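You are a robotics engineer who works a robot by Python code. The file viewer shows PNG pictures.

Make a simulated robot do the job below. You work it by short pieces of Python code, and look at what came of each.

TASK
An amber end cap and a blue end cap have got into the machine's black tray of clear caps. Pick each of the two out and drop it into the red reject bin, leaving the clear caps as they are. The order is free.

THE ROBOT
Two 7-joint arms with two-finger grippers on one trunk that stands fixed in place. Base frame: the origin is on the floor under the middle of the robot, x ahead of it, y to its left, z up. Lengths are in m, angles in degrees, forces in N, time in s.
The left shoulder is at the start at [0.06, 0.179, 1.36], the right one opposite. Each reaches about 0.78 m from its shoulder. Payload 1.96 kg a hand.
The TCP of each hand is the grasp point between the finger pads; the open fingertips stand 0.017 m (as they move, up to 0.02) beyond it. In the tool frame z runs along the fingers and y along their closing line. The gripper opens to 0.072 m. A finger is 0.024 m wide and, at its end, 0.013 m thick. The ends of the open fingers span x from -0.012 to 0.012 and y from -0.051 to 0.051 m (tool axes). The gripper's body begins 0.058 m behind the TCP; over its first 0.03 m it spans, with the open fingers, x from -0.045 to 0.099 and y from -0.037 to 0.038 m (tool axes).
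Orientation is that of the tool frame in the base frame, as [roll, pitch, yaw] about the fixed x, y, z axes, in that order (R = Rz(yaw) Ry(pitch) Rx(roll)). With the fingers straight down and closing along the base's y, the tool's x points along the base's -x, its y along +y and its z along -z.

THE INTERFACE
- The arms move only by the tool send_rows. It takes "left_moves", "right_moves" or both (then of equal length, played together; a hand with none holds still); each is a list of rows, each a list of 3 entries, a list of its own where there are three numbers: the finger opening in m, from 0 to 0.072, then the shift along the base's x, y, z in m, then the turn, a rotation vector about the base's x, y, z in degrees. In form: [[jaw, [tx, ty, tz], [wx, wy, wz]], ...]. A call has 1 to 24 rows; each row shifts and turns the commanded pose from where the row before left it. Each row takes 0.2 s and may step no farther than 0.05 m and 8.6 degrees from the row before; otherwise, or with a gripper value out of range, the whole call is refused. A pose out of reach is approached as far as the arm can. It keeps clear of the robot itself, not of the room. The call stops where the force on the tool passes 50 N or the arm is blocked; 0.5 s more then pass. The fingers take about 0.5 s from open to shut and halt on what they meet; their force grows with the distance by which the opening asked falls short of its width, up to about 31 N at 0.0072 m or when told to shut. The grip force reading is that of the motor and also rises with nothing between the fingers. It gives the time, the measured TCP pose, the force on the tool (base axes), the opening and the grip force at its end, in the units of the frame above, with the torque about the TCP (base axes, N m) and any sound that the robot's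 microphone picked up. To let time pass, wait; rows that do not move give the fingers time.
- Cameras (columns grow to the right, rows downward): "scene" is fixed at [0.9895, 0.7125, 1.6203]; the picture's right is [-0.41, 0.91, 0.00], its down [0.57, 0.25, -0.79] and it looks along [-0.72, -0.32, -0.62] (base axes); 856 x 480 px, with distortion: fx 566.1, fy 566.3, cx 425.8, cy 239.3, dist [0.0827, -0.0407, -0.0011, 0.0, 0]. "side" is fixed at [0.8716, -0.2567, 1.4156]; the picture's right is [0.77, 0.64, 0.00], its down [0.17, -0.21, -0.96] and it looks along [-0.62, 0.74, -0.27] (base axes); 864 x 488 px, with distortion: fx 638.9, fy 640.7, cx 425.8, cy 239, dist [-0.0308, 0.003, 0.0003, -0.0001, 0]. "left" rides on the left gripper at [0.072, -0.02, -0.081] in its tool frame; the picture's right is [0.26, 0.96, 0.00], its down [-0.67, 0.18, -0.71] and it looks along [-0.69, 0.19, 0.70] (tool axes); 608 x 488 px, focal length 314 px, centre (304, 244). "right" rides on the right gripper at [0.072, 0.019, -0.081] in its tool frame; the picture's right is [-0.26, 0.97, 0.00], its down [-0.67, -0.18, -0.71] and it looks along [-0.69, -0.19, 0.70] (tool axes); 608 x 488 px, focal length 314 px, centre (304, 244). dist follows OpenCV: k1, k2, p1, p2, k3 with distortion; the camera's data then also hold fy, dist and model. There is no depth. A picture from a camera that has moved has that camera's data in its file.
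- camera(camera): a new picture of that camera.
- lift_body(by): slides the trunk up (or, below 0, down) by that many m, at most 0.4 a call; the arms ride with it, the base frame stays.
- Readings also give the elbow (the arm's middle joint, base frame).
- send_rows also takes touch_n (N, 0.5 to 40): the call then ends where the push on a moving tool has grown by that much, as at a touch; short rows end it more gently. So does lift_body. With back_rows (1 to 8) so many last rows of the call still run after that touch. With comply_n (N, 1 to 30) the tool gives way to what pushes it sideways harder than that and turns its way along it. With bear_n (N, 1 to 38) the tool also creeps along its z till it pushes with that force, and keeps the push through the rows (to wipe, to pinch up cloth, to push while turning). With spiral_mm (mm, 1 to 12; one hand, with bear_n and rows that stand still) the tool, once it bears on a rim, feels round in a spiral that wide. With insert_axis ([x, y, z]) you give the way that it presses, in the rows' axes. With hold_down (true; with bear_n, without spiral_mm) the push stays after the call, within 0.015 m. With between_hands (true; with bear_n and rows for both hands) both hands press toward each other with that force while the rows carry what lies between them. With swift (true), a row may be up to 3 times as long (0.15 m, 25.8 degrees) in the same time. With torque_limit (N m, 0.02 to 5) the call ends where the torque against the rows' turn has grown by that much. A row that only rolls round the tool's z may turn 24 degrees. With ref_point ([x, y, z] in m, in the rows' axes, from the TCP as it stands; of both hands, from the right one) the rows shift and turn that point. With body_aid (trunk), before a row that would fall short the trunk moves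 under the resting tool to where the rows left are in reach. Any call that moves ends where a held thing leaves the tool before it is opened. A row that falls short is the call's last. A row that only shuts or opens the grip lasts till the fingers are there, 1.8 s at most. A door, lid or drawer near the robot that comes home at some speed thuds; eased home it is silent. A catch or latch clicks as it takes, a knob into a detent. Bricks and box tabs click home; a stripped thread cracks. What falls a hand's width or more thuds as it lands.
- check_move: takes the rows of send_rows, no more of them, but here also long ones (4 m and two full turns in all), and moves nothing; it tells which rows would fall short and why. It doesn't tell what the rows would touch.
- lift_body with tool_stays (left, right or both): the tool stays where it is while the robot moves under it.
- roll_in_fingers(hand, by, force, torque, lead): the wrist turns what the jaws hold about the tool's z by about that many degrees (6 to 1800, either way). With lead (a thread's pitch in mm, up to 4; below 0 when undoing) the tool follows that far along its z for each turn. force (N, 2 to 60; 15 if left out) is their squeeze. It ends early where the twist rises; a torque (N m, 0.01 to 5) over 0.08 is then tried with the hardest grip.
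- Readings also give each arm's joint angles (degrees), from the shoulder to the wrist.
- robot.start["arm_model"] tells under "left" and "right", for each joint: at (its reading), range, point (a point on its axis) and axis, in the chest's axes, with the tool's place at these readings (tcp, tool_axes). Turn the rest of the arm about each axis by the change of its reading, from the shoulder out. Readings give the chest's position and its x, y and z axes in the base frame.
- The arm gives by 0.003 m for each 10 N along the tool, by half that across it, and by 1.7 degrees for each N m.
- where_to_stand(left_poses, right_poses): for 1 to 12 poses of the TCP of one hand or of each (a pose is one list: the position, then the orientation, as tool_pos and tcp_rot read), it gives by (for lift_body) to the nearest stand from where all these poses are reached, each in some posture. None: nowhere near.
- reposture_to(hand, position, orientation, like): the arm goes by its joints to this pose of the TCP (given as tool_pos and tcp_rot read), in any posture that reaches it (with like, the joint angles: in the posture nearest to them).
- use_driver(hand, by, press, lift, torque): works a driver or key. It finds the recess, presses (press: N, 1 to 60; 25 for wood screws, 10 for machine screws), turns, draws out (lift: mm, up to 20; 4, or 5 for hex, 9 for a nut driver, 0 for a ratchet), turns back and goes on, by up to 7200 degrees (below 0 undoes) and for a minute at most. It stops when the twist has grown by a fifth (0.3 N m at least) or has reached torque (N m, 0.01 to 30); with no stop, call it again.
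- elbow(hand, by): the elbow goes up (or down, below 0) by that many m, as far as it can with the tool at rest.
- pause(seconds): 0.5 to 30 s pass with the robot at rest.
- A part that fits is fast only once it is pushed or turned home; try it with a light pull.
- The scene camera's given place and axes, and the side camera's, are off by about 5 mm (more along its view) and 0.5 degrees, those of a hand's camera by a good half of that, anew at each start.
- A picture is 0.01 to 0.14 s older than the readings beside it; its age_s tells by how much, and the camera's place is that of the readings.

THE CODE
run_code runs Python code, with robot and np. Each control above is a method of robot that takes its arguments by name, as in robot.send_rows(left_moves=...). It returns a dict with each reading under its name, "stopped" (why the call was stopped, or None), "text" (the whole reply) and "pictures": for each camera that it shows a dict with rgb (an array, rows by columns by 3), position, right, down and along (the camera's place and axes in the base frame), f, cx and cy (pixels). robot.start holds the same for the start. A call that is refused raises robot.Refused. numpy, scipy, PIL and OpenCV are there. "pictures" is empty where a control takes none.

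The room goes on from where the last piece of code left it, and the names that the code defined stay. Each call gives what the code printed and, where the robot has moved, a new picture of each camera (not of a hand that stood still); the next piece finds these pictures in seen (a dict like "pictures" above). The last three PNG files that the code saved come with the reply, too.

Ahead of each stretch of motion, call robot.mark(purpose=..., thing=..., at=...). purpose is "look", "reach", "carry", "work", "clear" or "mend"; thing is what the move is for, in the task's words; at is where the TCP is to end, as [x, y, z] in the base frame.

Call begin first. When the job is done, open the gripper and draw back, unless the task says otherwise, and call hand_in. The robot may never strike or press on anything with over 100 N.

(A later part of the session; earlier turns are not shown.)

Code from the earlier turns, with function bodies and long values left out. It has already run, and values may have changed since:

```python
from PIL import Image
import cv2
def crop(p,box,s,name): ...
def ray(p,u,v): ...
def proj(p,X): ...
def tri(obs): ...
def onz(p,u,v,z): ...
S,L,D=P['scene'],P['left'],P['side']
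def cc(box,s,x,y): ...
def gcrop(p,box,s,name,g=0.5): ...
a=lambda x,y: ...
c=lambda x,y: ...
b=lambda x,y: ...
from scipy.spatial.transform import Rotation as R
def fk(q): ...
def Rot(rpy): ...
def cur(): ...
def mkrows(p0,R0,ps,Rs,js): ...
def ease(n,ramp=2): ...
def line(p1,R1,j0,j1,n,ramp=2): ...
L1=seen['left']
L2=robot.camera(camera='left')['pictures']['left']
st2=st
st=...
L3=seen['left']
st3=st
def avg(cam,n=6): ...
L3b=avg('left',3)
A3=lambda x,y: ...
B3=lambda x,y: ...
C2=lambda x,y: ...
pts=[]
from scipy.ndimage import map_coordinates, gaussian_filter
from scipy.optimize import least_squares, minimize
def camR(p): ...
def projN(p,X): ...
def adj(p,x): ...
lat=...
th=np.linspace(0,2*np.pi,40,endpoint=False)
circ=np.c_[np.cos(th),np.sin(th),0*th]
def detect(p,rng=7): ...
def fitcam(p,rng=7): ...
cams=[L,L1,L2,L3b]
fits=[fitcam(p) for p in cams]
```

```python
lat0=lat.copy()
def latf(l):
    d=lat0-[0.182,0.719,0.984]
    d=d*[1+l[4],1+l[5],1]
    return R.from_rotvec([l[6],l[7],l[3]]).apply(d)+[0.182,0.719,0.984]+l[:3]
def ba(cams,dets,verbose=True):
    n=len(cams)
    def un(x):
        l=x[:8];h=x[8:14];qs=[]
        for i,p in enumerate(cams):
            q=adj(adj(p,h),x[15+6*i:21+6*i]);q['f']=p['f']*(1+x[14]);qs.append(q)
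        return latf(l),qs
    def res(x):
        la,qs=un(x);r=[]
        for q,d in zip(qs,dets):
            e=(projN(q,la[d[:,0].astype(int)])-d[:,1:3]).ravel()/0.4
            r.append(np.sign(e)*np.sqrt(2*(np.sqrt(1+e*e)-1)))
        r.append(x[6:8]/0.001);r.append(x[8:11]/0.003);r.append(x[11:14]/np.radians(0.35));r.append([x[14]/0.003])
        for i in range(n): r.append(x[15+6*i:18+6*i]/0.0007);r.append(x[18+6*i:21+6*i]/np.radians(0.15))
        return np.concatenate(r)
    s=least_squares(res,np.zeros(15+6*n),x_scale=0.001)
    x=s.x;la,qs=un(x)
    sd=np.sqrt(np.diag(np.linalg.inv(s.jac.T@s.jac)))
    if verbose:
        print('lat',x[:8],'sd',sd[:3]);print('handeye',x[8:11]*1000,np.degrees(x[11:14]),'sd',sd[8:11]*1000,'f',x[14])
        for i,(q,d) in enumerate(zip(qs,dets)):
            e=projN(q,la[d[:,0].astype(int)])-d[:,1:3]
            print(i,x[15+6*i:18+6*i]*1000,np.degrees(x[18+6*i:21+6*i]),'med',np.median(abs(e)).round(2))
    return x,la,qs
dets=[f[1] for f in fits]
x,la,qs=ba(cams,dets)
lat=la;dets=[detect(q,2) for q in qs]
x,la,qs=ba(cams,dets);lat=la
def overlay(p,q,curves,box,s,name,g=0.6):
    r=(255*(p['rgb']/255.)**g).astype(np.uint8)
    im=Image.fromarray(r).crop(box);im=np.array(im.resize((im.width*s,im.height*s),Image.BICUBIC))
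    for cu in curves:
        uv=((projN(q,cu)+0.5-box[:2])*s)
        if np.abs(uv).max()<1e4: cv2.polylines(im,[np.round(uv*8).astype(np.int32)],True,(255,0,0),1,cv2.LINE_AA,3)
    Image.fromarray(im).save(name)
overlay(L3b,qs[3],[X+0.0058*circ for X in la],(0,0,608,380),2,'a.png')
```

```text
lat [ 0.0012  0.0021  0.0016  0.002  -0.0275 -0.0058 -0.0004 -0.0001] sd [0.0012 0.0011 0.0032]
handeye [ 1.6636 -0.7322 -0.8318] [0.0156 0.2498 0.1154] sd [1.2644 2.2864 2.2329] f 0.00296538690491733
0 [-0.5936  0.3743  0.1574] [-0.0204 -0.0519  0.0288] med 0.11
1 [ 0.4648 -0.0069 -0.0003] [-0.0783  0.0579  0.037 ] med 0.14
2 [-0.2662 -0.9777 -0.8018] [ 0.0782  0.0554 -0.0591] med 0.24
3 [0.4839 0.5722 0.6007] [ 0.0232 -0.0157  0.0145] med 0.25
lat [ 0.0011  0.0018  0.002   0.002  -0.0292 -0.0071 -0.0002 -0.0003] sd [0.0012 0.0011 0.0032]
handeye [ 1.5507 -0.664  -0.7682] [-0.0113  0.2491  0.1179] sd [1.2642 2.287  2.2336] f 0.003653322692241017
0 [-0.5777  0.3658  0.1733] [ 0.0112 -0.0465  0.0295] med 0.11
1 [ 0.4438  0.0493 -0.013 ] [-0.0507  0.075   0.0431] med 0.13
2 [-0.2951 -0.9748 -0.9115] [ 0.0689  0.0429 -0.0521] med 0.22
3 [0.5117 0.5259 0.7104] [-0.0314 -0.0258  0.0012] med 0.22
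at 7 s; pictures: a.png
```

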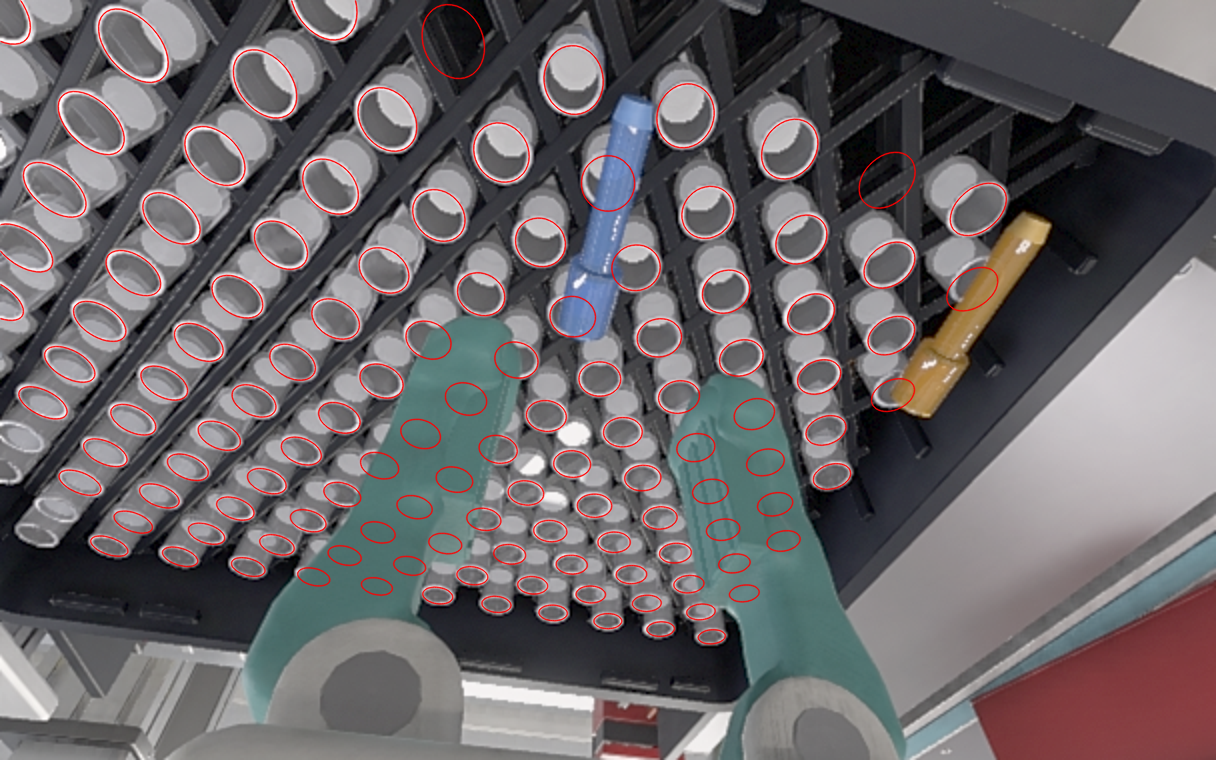

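```python
Q0,Q1,Q2,Q3=qs;HE=x[8:14].copy();FS=1+x[14]
A3=lambda x,y:(Q3,*cc((200,10),5,x,y)); B3=lambda x,y:(Q3,*cc((388,20),5,x,y)); C2=lambda x,y:(Q2,*cc((368,0),5,x,y))
def mask(p,col):
    r=cv2.resize(p['rgb'],None,fx=4,fy=4,interpolation=cv2.INTER_CUBIC).astype(float)
    if col=='blue': m=(r[...,2]-r[...,0]>30)&(r[...,2]-r[...,1]>18)
    else: m=(r[...,0]-r[...,2]>38)&(r[...,1]-r[...,2]>18)
    return m
def contour(p,col,near):
    m=mask(p,col).astype(np.uint8);m=cv2.morphologyEx(m,cv2.MORPH_CLOSE,np.ones((7,7),np.uint8))
    cs,_=cv2.findContours(m,cv2.RETR_EXTERNAL,cv2.CHAIN_APPROX_NONE)
    cs=[(c[:,0]+0.5)/4-0.5 for c in cs if len(c)>100]
    return min(cs,key=lambda c:np.linalg.norm(c.mean(0)-near))[::4]
def capcircles(m):
    P0=m[:3];P1=m[3:6];rb,rs,lb,rt=m[6:10];ax=P1-P0;Ln=np.linalg.norm(ax);ax=ax/Ln
    u=np.cross(ax,[0,0,1]);u/=np.linalg.norm(u);v=np.cross(ax,u);ci=np.outer(np.cos(th),u)+np.outer(np.sin(th),v)
    return [P0+rb*ci,P0+lb*ax+rb*ci,P0+lb*ax+rs*ci,P1-0.005*ax+rs*ci,P1+rt*ci]
def sil(q,m,pts):
    cs=[projN(q,c) for c in capcircles(m)];ds=[]
    for i,j in ((0,1),(2,3),(3,4)):
        from scipy.spatial import ConvexHull
        h=ConvexHull(np.r_[cs[i],cs[j]]);ds.append((pts@h.equations[:,:2].T+h.equations[:,2]).max(1))
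    return np.min(ds,0)
def fitcap(col,m0,views):
    cs=[contour(q,col,projN(q,(m0[:3]+m0[3:6])/2)[0]) for q in views]
    s=least_squares(lambda m:np.concatenate([sil(q,m,c) for q,c in zip(views,cs)]),m0,loss='soft_l1',f_scale=0.5,x_scale=0.001,diff_step=1e-6)
    print(col,s.x,'len',np.linalg.norm(s.x[3:6]-s.x[:3]),'med',np.median(abs(s.fun)));return s.x
mb=fitcap('blue',np.array([0.178,0.669,0.991,0.177,0.723,0.99,0.006,0.004,0.018,0.003]),[Q0,Q2,Q3])
ma=fitcap('amber',np.array([0.269,0.670,0.991,0.267,0.724,0.99,0.006,0.004,0.018,0.003]),[Q0,Q2,Q3])
# wall lines: intersect planes
def plane(o1,o2):
    o,d1=ray(*o1);_,d2=ray(*o2);n=np.cross(d1,d2);return n,n@o
def lineat(pls,ax,val):
    A=np.array([p[0]/np.linalg.norm(p[0]) for p in pls]+[np.eye(3)[ax]]);b=np.array([p[1]/np.linalg.norm(p[0]) for p in pls]+[val]);return np.linalg.lstsq(A,b,rcond=None)[0]
for y in (0.67,0.72):
    print('inner',lineat([plane(B3(1050,425),B3(350,1155)),plane(C2(1170,828),C2(450,1170))],1,y),'outer',lineat([plane(B3(1000,590),B3(405,1195)),plane(C2(960,992),C2(550,1196))],1,y))
print('rib',tri([B3(775,562),C2(918,872)]),tri([B3(545,822),C2(678,1006)]))
print('ledge',tri([B3(942,286),C2(1160,724)]),tri([B3(705,205),C2(1120,587)]))
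for z in (1.002,1.005): print('far wall inner',onz(*B3(330,0),z),onz(*B3(1040,265),z))
overlay(L3b,Q3,capcircles(mb)+capcircles(ma),(250,20,608,260),3,'a.png')
```

```text
blue [0.174  0.6712 0.9921 0.1728 0.7216 0.9887 0.0061 0.0041 0.0162 0.0034] len 0.05045346433044598 med 0.17872430831687325
amber [0.2663 0.6734 0.9925 0.2644 0.7234 0.99   0.006  0.004  0.0161 0.0033] len 0.0501009976917708 med 0.2233674919632449
inner [0.3072 0.67   0.978 ] outer [0.296  0.67   0.9996]
inner [0.2923 0.72   0.9938] outer [0.2904 0.72   1.0046]
rib (array([0.2819, 0.7183, 0.9914]), [array([-0.2, -0.2]), array([0. , 0.2])]) (array([0.2816, 0.6882, 0.9916]), [array([0.2, 0.3]), array([-0.1, -0.2])])
ledge (array([0.2688, 0.742 , 1.0005]), [array([0.4, 0.6]), array([-0.1, -0.5])]) (array([0.2458, 0.742 , 1.0021]), [array([0.1, 0.2]), array([ 0. , -0.1])])
far wall inner [0.2122 0.7454 1.002 ] [0.273  0.7454 1.002 ]
far wall inner [0.2109 0.7456 1.005 ] [0.2702 0.7456 1.005 ]
at 7 s; pictures: a.png
```

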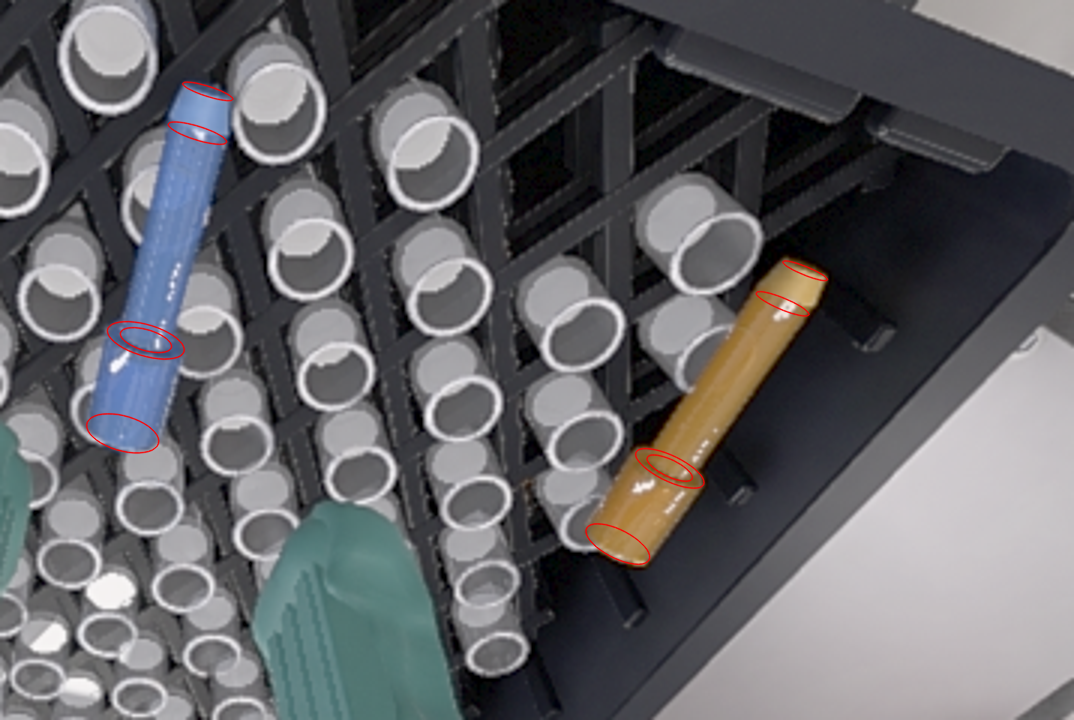

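```python
gcrop(L3b,(110,130,470,410),3,'a.png',0.6)
gcrop(L1,(110,130,470,410),3,'b.png',0.6)
D3b=avg('side',8);S3b=avg('scene',8)
gcrop(D3b,(130,335,255,450),8,'c.png',0.8)
```

```text
at 7 s; pictures: a.png, b.png, c.png
```

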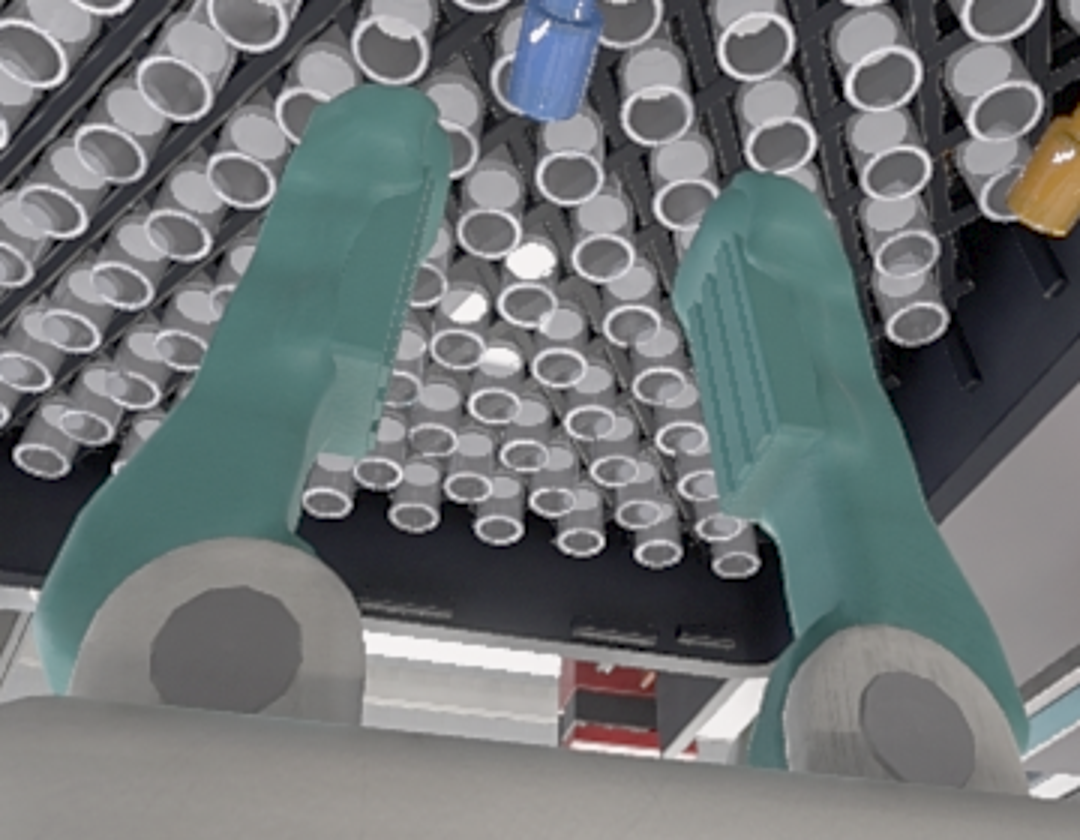

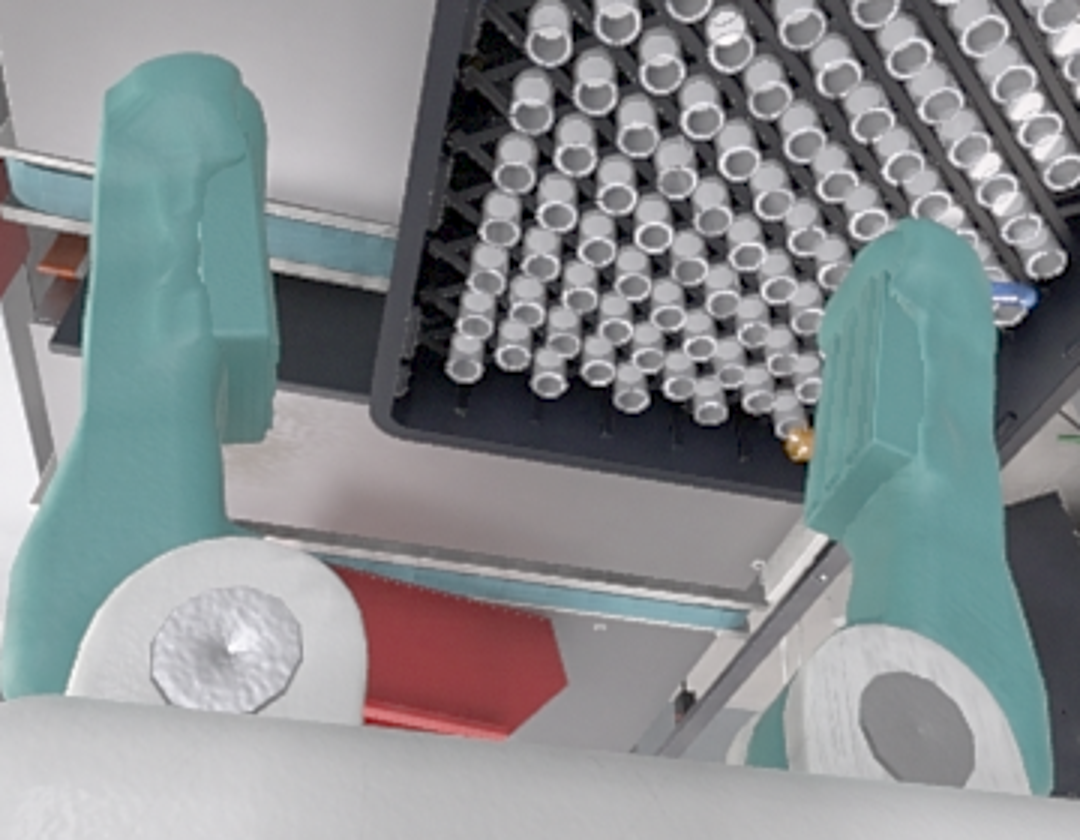

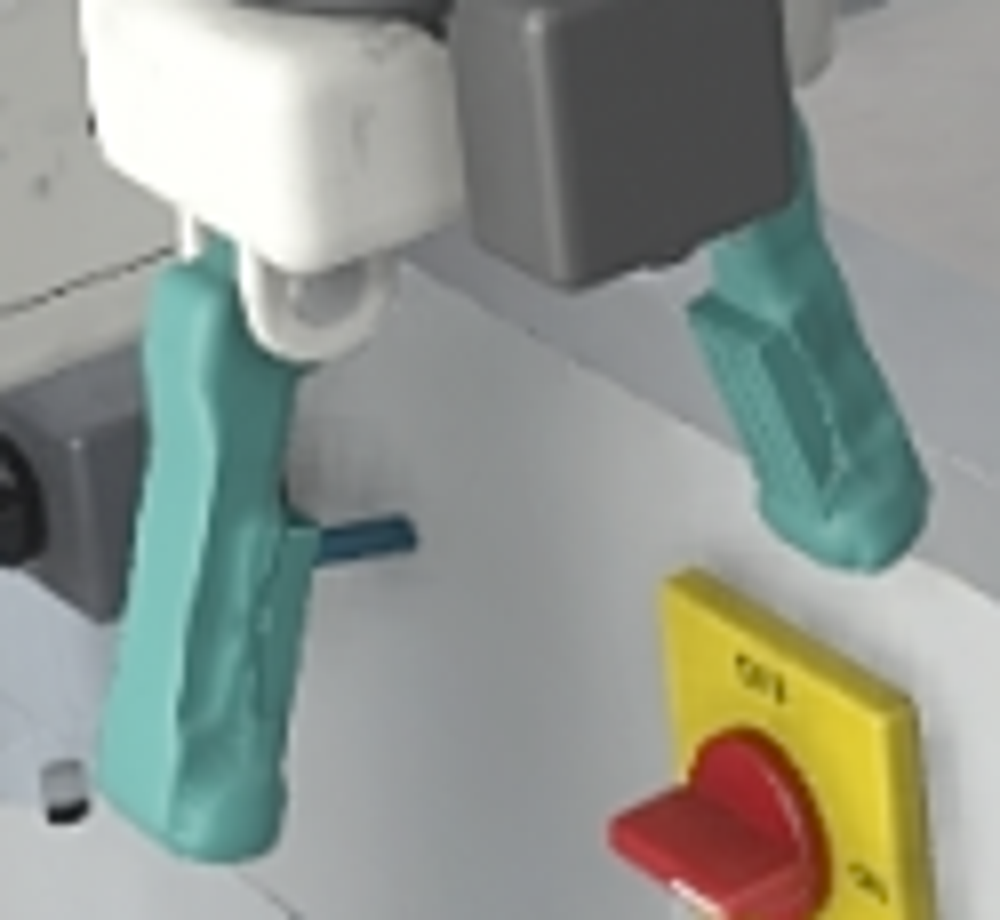

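```python
def toolcam(p,s_):
    Rt=Rot(s_['left_tcp_rot']).as_matrix();q=dict(p);q['position']=Rt.T@(p['position']-np.array(s_['left_tool_pos']))
    q['right'],q['down'],q['along']=(Rt.T@camR(p)).T;return q
for p,s_ in ((L,robot.start),(L2,st2),(L3,st3)):
    q=toolcam(p,s_);print(q['position'],q['right'],q['down'],q['along'])
T0=toolcam(L3,st3);T1=adj(T0,HE);print(T1['position'])
def mir(q,ax):
    q=dict(q);m=np.ones(3);m[list(ax)]=-1
    for k in('position','right','down','along'): q[k]=q[k]*m
    return q
f=lambda x,y:cc((110,130),3,x,y)
for T in (T0,T1):
    print('pivot',tri([(T,*f(917,730)),(mir(T,[1]),*f(226,651))]))
    print('back31',tri([(T,*f(779,433)),(mir(T,[1]),*f(383,360))]),tri([(T,*f(727,515)),(mir(T,[1]),*f(366,457))]))
    print('back72',tri([(T,*f(876,443)),(mir(T,[1]),*f(267,337))]),tri([(T,*f(808,527)),(mir(T,[1]),*f(263,441))]))
    print('front31',tri([(T,*f(745,240)),(mir(T,[1]),*f(422,165))]))
    print('front72',tri([(T,*f(889,272)),(mir(T,[1]),*f(246,155))]))
    print('tip31',tri([(T,*f(752,171)),(mir(T,[1]),*f(385,85))]))
    print('tip72',tri([(T,*f(925,221)),(mir(T,[1]),*f(200,53))]))
```

```text
[ 0.0751 -0.0193 -0.08  ] [ 0.263   0.9648 -0.0021] [-0.6727  0.1818 -0.7172] [-0.6916  0.1901  0.6969]
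[ 0.0703 -0.019  -0.0809] [ 0.262   0.9651 -0.0014] [-0.6742  0.182  -0.7158] [-0.6905  0.1885  0.6983]
[ 0.0715 -0.0211 -0.0792] [0.2621 0.965  0.0026] [-0.675   0.1853 -0.7142] [-0.6897  0.1854  0.6999]
[ 0.0729 -0.0198 -0.0793]
pivot (array([-0.0024,  0.0299, -0.0449]), [array([0. , 0.7]), array([ 0.2, -0.8])])
back31 (array([-0.0044,  0.0227, -0.0105]), [array([ 0. , -0.2]), array([-0. ,  0.2])]) (array([-0.0209,  0.0227, -0.011 ]), [array([-0. ,  0.1]), array([ 0. , -0.1])])
back72 (array([-0.0038,  0.0347, -0.0103]), [array([-0.1,  0.7]), array([ 0.2, -0.8])]) (array([-0.0224,  0.0347, -0.0099]), [array([-0. ,  0.3]), array([ 0.1, -0.4])])
front31 (array([-0.0043,  0.0229,  0.0246]), [array([ 0.1, -0.6]), array([-0.1,  0.6])])
front72 (array([-0.0044,  0.0444,  0.0217]), [array([-0.6,  3.5]), array([ 1. , -3.9])])
tip31 (array([-0.0126,  0.0313,  0.0552]), [array([-0.,  0.]), array([ 0. , -0.1])])
tip72 (array([-0.0041,  0.055 ,  0.0389]), [array([-0. ,  0.1]), array([ 0. , -0.2])])
pivot (array([ 0.0044,  0.0277, -0.0475]), [array([0. , 0.3]), array([ 0.1, -0.4])])
back31 (array([ 0.003 ,  0.021 , -0.0159]), [array([ 0.1, -0.3]), array([-0.1,  0.4])]) (array([-0.0121,  0.0209, -0.0165]), [array([ 0. , -0.1]), array([-0. ,  0.1])])
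back72 (array([ 0.0036,  0.032 , -0.0158]), [array([-0.1,  0.5]), array([ 0.1, -0.6])]) (array([-0.0133,  0.032 , -0.0155]), [array([-0. ,  0.1]), array([ 0. , -0.1])])
front31 (array([0.0036, 0.021 , 0.0157]), [array([ 0.2, -0.6]), array([-0.1,  0.7])])
front72 (array([0.0036, 0.0406, 0.013 ]), [array([-0.6,  3.3]), array([ 0.9, -3.7])])
tip31 (array([-0.0033,  0.0285,  0.0428]), [array([ 0., -0.]), array([-0.,  0.])])
tip72 (array([0.0043, 0.0501, 0.0281]), [array([-0.,  0.]), array([ 0., -0.])])
at 7 s; pictures: none, as the robot has not moved
```

```python
def fixcam(p,caps):
    cs=[contour2(p,col,projN(p,(m[:3]+m[3:6])/2)[0]) for col,m in caps]
    s=least_squares(lambda r:np.concatenate([sil(adj(p,np.r_[0,0,0,r[:2],0]),m,c)-r[2] for (col,m),c in zip(caps,cs)]),np.zeros(3),loss='soft_l1',f_scale=0.5,x_scale=[0.001,0.001,1])
    print(np.degrees(s.x[:2]),s.x[2],np.median(abs(s.fun)));return adj(p,np.r_[0,0,0,s.x[:2],0])
def contour2(p,col,near):
    m=mask(p,col).astype(np.uint8);m=cv2.morphologyEx(m,cv2.MORPH_CLOSE,np.ones((7,7),np.uint8))
    cs,_=cv2.findContours(m,cv2.RETR_EXTERNAL,cv2.CHAIN_APPROX_NONE)
    cs=[(c[:,0]+0.5)/4-0.5 for c in cs if len(c)>60]
    return min(cs,key=lambda c:np.linalg.norm(c.mean(0)-near))[::2]
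DQ=fixcam(D3b,[('blue',mb)]);SQ=fixcam(S3b,[('blue',mb)])
def toolpose(s_):
    pts,t,Rm=fk(s_['left_joint angles']);C=np.array(s_['chest axes']).T
    return np.array(s_['chest position'])+C@t,R.from_matrix(C@Rm)
print(toolpose(st3)[0],toolpose(st3)[1].as_euler('xyz',degrees=True),st3['left_tool_pos'])
Rt=Rot(st3['left_tcp_rot'])
print('tcp from refined cam',Q3['position']-Rt.apply([0.073,-0.0186,-0.081]))
def tipcurves(p,Rt,ys=(-0.033,-0.02,0.02,0.033),zt=0.02):
    out=[]
    for y in ys:
        a_=np.linspace(0,np.pi,15)
        c_=np.r_[[[0.012,y,-0.02]],np.c_[0.012*np.cos(a_),y+0*a_,zt-0.012+0.012*np.sin(a_)],[[-0.012,y,-0.02]]]
        out.append(p+Rt.apply(c_))
    return out
cu=tipcurves(np.array(st3['left_tool_pos']),Rt)+capcircles(mb)
overlay(D3b,DQ,cu,(435,235,505,305),14,'a.png',0.8)
overlay(S3b,SQ,cu,(575,205,645,275),14,'b.png',0.8)
overlay(L3b,Q3,cu,(180,30,440,290),4,'c.png',0.6)
```

```text
[ 0.1644 -0.1877] -0.09448785244940497 0.16360036243021683
[0.0918 0.2146] 0.3044586955208504 0.13700814478475848
[0.1755 0.679  1.0513] [179.9363   0.3128  90.3697] [0.1771, 0.6822, 1.0508]
tcp from refined cam [0.1766 0.6814 1.049 ]
at 7 s; pictures: a.png, b.png, c.png
```

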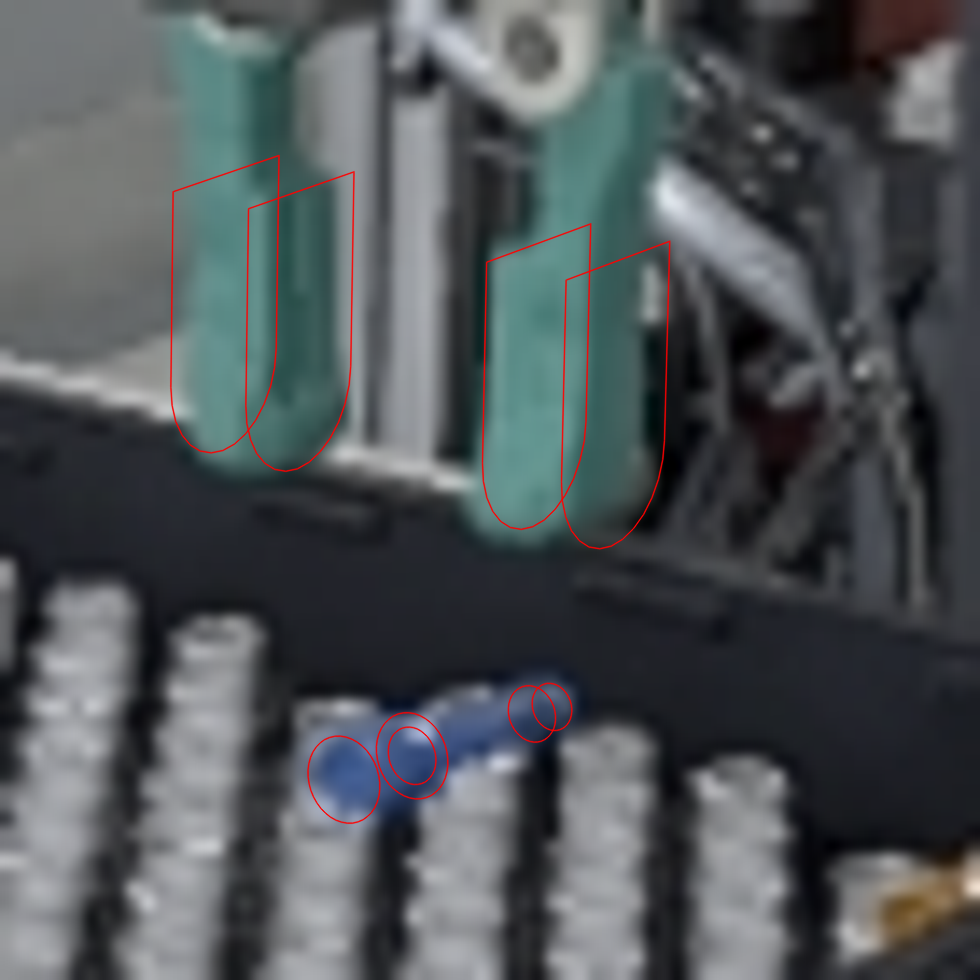

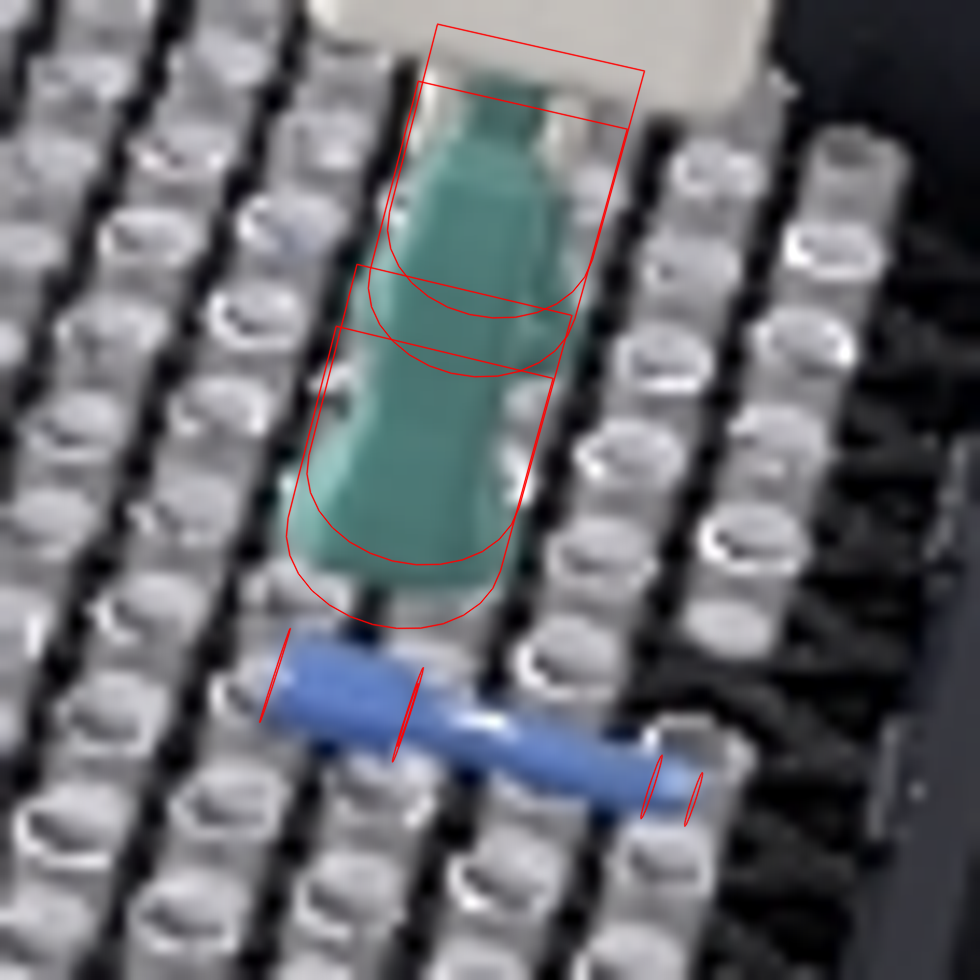

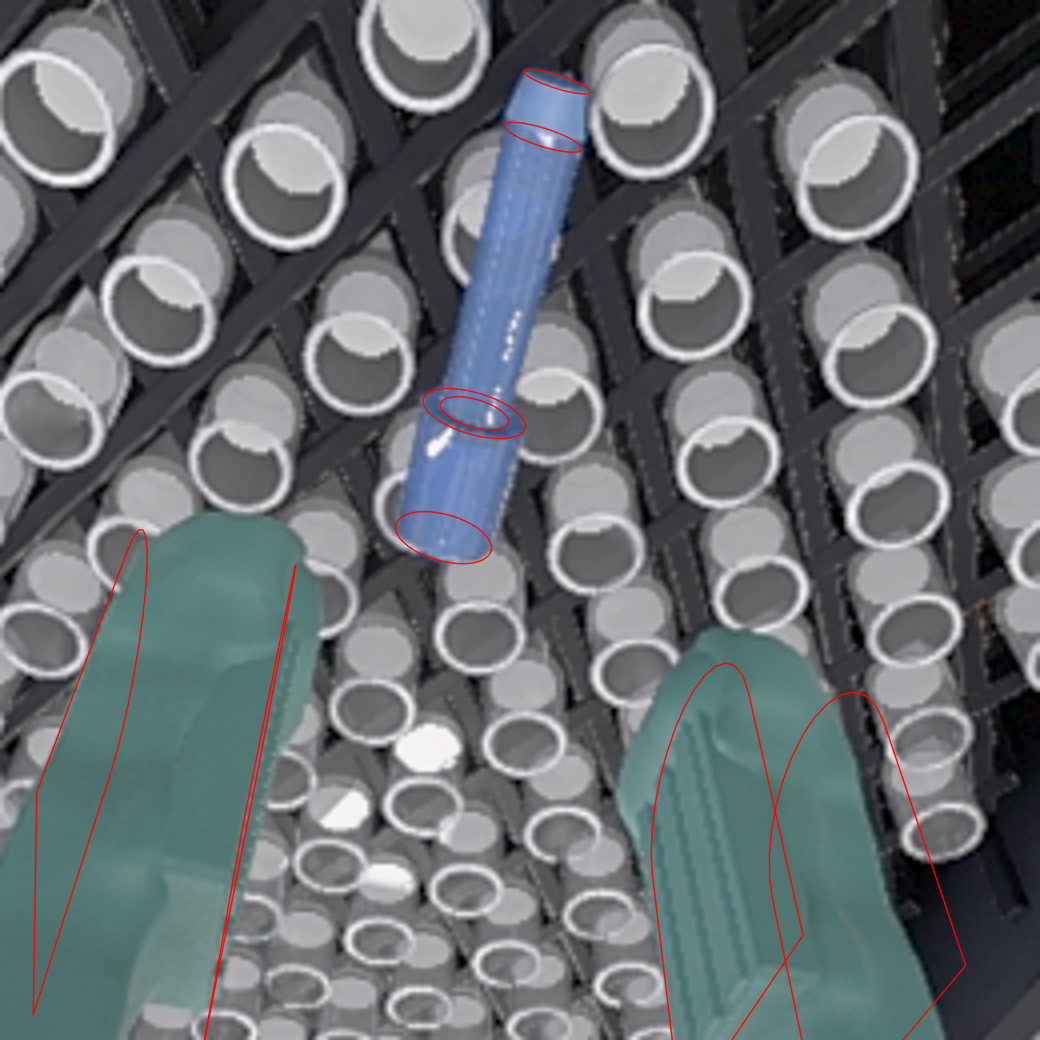

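```python
robot.mark(purpose='reach',thing='blue end cap',at=[0.174,0.682,1.008])
def rel(d,w,j0,j1,n,ramp=1):
    s=ease(n,ramp);ds=np.diff(np.r_[0,s])
    return [[float(j0+(j1-j0)*t),[float(v) for v in np.array(d)*k],[float(v) for v in np.array(w)*k]] for t,k in zip(s,ds)]
st=robot.send_rows(left_moves=rel([-0.003,0,-0.038],[0,0,1.0],0.03,0.022,5))
print(st['text'])
def look():
    p=avg('left',2);q=adj(p,HE);q['f']=p['f']*FS
    q,d=fitcam(q,8);Rt=Rot(st['left_tcp_rot'])
    t=q['position']-Rt.apply([0.073,-0.0186,-0.081]);print('tcp from cam',t,'reading',st['left_tool_pos'],'fk',toolpose(st)[0])
    return p,q,t
L4,Q4,t4=look();st4=st
cu=tipcurves(t4,Rot(st['left_tcp_rot']),ys=(-0.013,0.013))+capcircles(mb)
overlay(avg('side',6),DQ,cu,(435,245,505,315),14,'a.png',0.8)
overlay(avg('scene',6),SQ,cu,(575,215,645,285),14,'b.png',0.8)
overlay(L4,Q4,cu,(180,30,440,290),4,'c.png',0.6)
```

```text
clock: 8.1
left_tool_pos: [0.173, 0.6824, 1.0143]
left_tcp_rot: [179.7, 0.4, 90.8]
left_force: [0.4, 0.0, -0.6]
left_wrist_torque: [-0.02, 0.0, 0.02]
left_width: 0.023
left_finger_force: 0.0
left_joint angles: [49.5, 66.1, -49.3, 71.1, -129.4, -64.7, -11.4]
left_elbow: [0.2038, 0.3893, 1.3163]
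right_tool_pos: [0.3401, 0.0235, 1.0951]
right_tcp_rot: [-179.9, -0.1, 180.0]
right_force: [0.7, 1.0, -0.4]
right_wrist_torque: [0.01, 0.02, 0.01]
right_width: 0.072
right_finger_force: 0.2
right_joint angles: [-30.6, 14.2, 5.4, 121.6, -1.8, 44.3, 37.1]
right_elbow: [0.1432, -0.1262, 1.4825]
left joints allow a turn about the tool's z of: [170.0, -190.0]
trunk travel left (down, up): [-0.775, 0.215]
chest position: [0.0006, 0.0015, 1.2289]
chest axes: [[1.0, 0.0, -0.001], [0.0, 1.0, -0.002], [0.001, 0.002, 1.0]]
76 rms 0.54 med 0.22 dpos mm [-0.5846  0.2179 -0.3227] drot [ 0.0535 -0.0054  0.0631]
tcp from cam [0.1724 0.6815 1.0115] reading [0.173, 0.6824, 1.0143] fk [0.1713 0.6795 1.014 ]
at 8 s; pictures: scene, left, side, a.png, b.png, c.png
```

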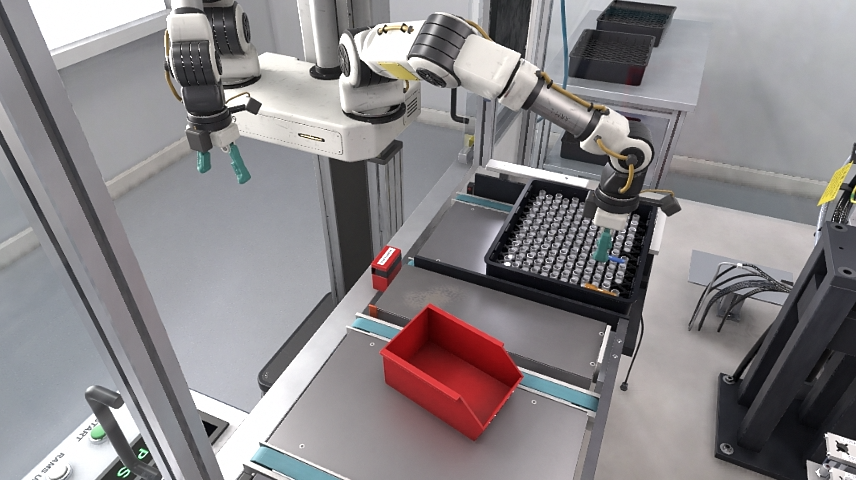

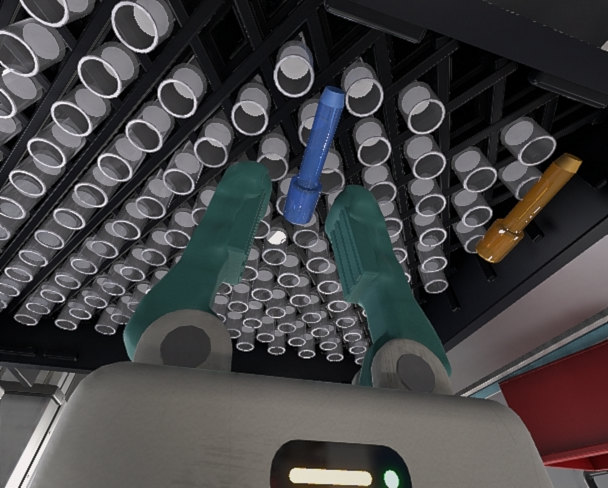

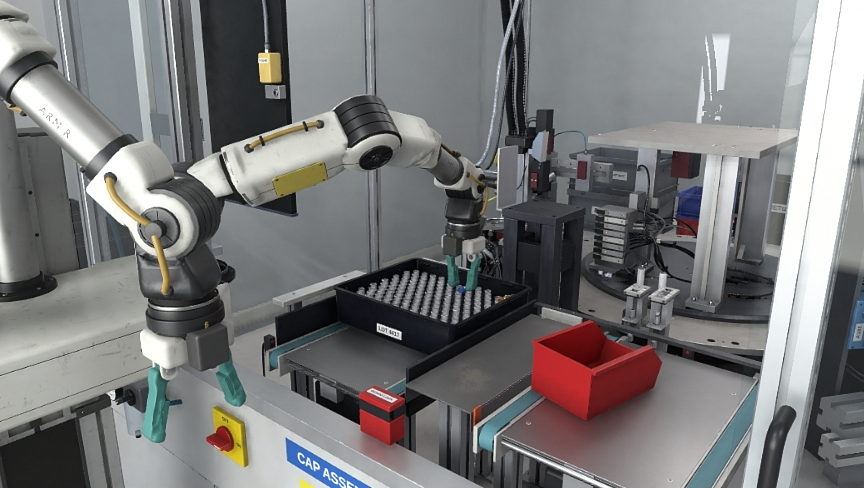

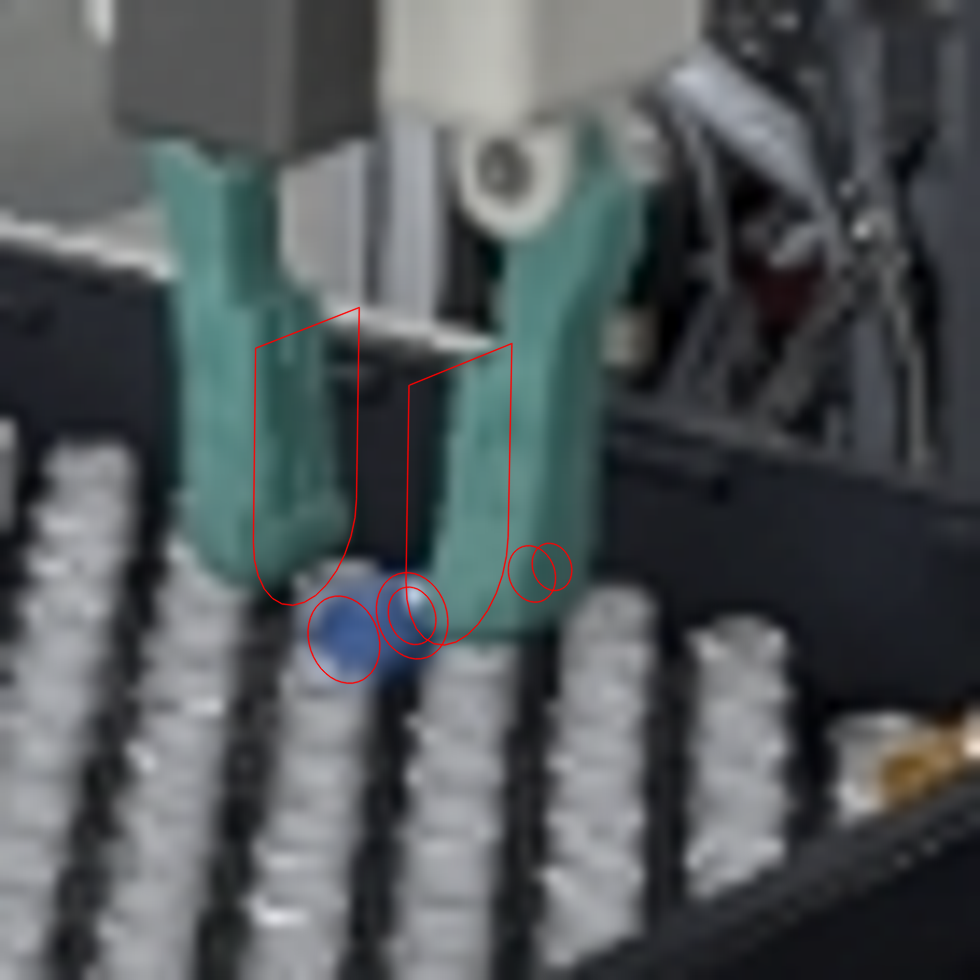

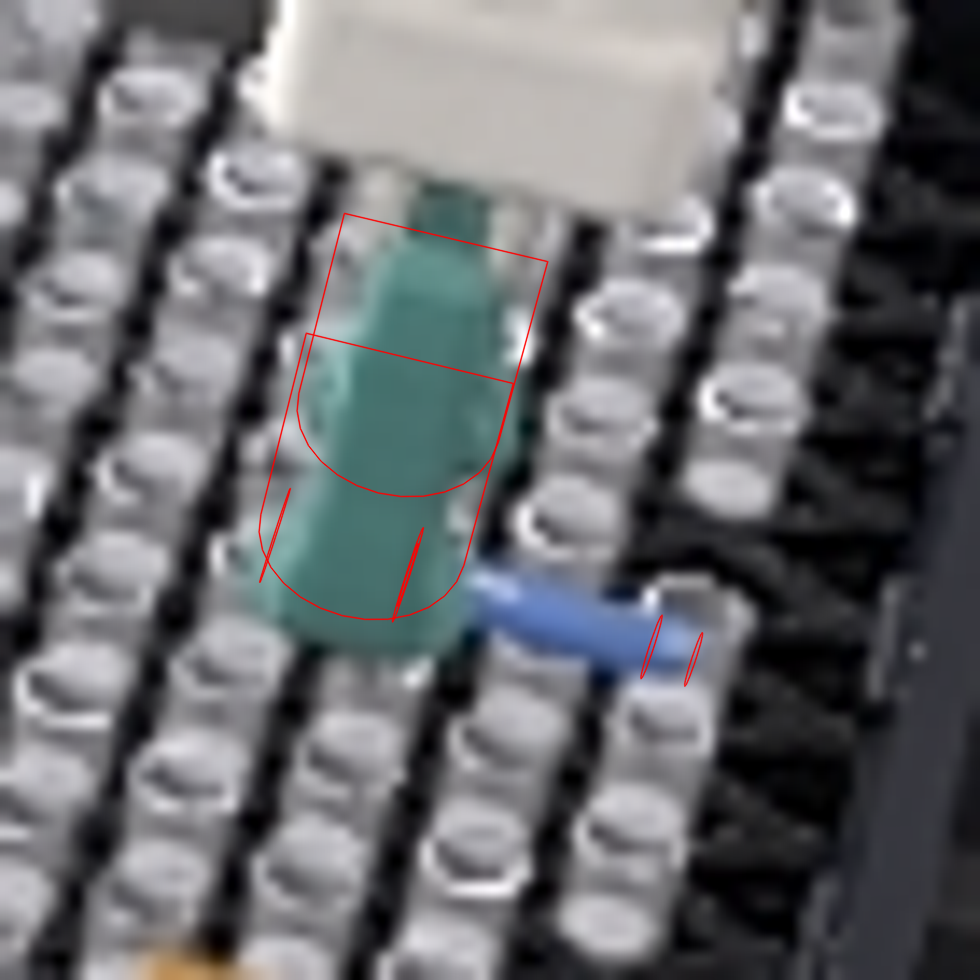

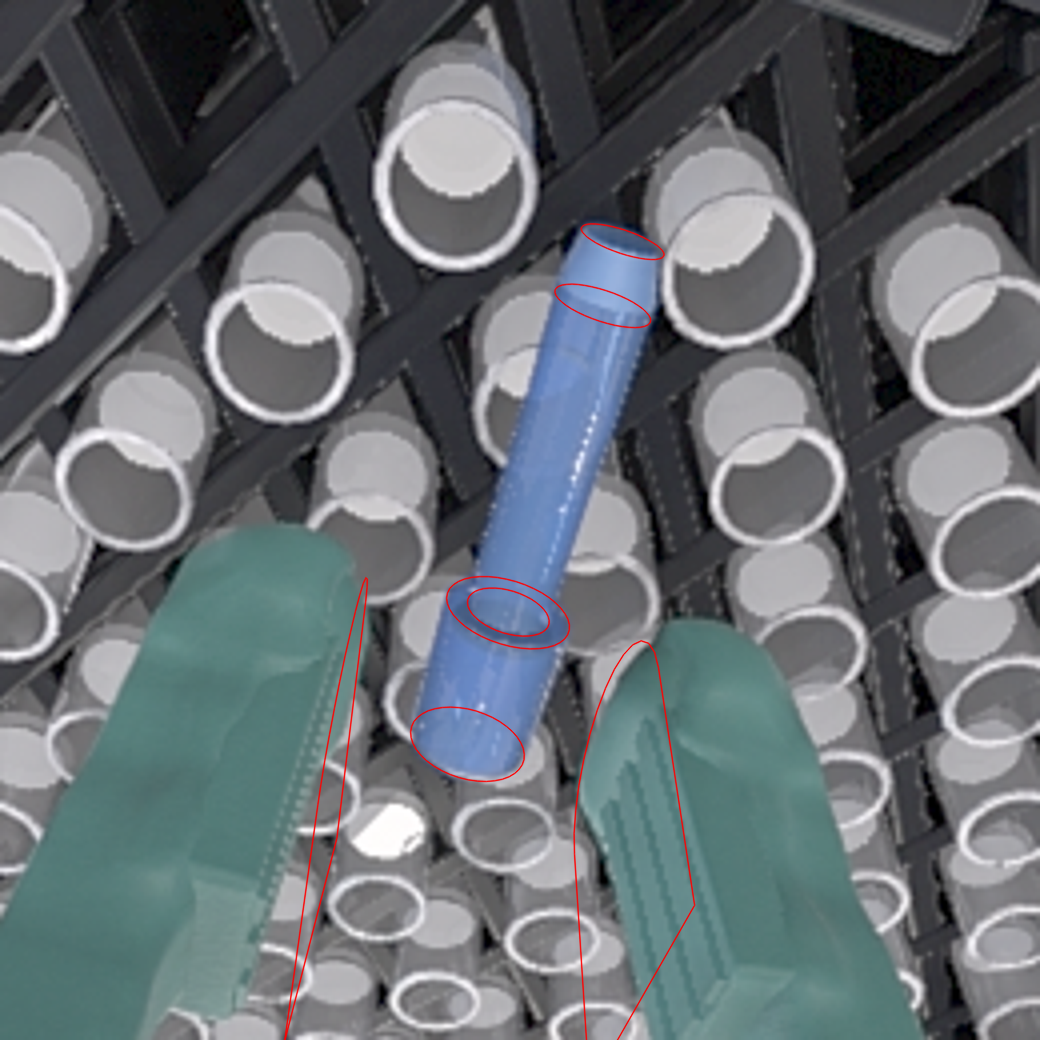

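```python
st=robot.send_rows(left_moves=[[0.022,[0.0008,0,-0.0025],[0,0,0]],[0.022,[0.0004,0,-0.0015],[0,0,0]],[0.022,[0,0,-0.0008],[0,0,0]],[0.022,[0,0,-0.0005],[0,0,0]]],touch_n=3)
print(st['stopped'],st['left_tool_pos'],st['left_force'])
L5,Q5,t5=look()
st=robot.send_rows(left_moves=[[0.006,[0,0,0],[0,0,0]]])
print(st['text'])
L6,Q6,t6=look()
cu=capcircles(mb)
overlay(avg('side',6),DQ,cu,(435,245,505,315),14,'a.png',0.8)
gcrop(L5,(388,60,608,300),5,'b.png',0.45)
overlay(L6,Q6,cu,(180,30,440,290),4,'c.png',0.6)
```

```text
None [0.1739, 0.683, 1.0071] [-0.5, 0.0, 0.9]
69 rms 0.54 med 0.22 dpos mm [-1.442  -0.8731 -1.3397] drot [0.0548 0.0113 0.1247]
tcp from cam [0.1737 0.682  1.0058] reading [0.1739, 0.683, 1.0071] fk [0.1731 0.6801 1.0081]
clock: 10.5
left_tool_pos: [0.1741, 0.6828, 1.0068]
left_tcp_rot: [179.8, 0.5, 90.8]
left_force: [0.5, 0.2, 1.1]
left_mean force: [0.06, 0.07, -0.04]
left_wrist_torque: [-0.03, -0.01, 0.0]
left_width: 0.012
left_finger_force: 16.8
left_joint angles: [50.3, 66.4, -47.7, 70.4, -130.7, -63.9, -10.5]
left_elbow: [0.2046, 0.3898, 1.3184]
right_tool_pos: [0.3401, 0.0234, 1.0951]
right_tcp_rot: [-179.9, -0.1, 180.0]
right_force: [0.1, 0.1, 0.5]
right_mean force: [0.0, -0.1, -0.04]
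right_wrist_torque: [0.02, -0.01, -0.03]
right_width: 0.072
right_finger_force: 0.1
right_joint angles: [-30.6, 14.1, 5.4, 121.6, -1.8, 44.4, 37.1]
right_elbow: [0.1432, -0.1262, 1.4825]
left joints allow a turn about the tool's z of: [170.0, -190.0]
trunk travel left (down, up): [-0.775, 0.215]
chest position: [0.0006, 0.0014, 1.2287]
chest axes: [[1.0, 0.0, -0.0009], [0.0, 1.0, -0.0019], [0.0009, 0.0019, 1.0]]
70 rms 0.52 med 0.22 dpos mm [-1.4316 -1.0232 -1.2655] drot [0.0839 0.0032 0.0924]
tcp from cam [0.1739 0.6819 1.0056] reading [0.1741, 0.6828, 1.0068] fk [0.1723 0.6799 1.0078]
at 11 s; pictures: scene, left, side, a.png, b.png, c.png
```

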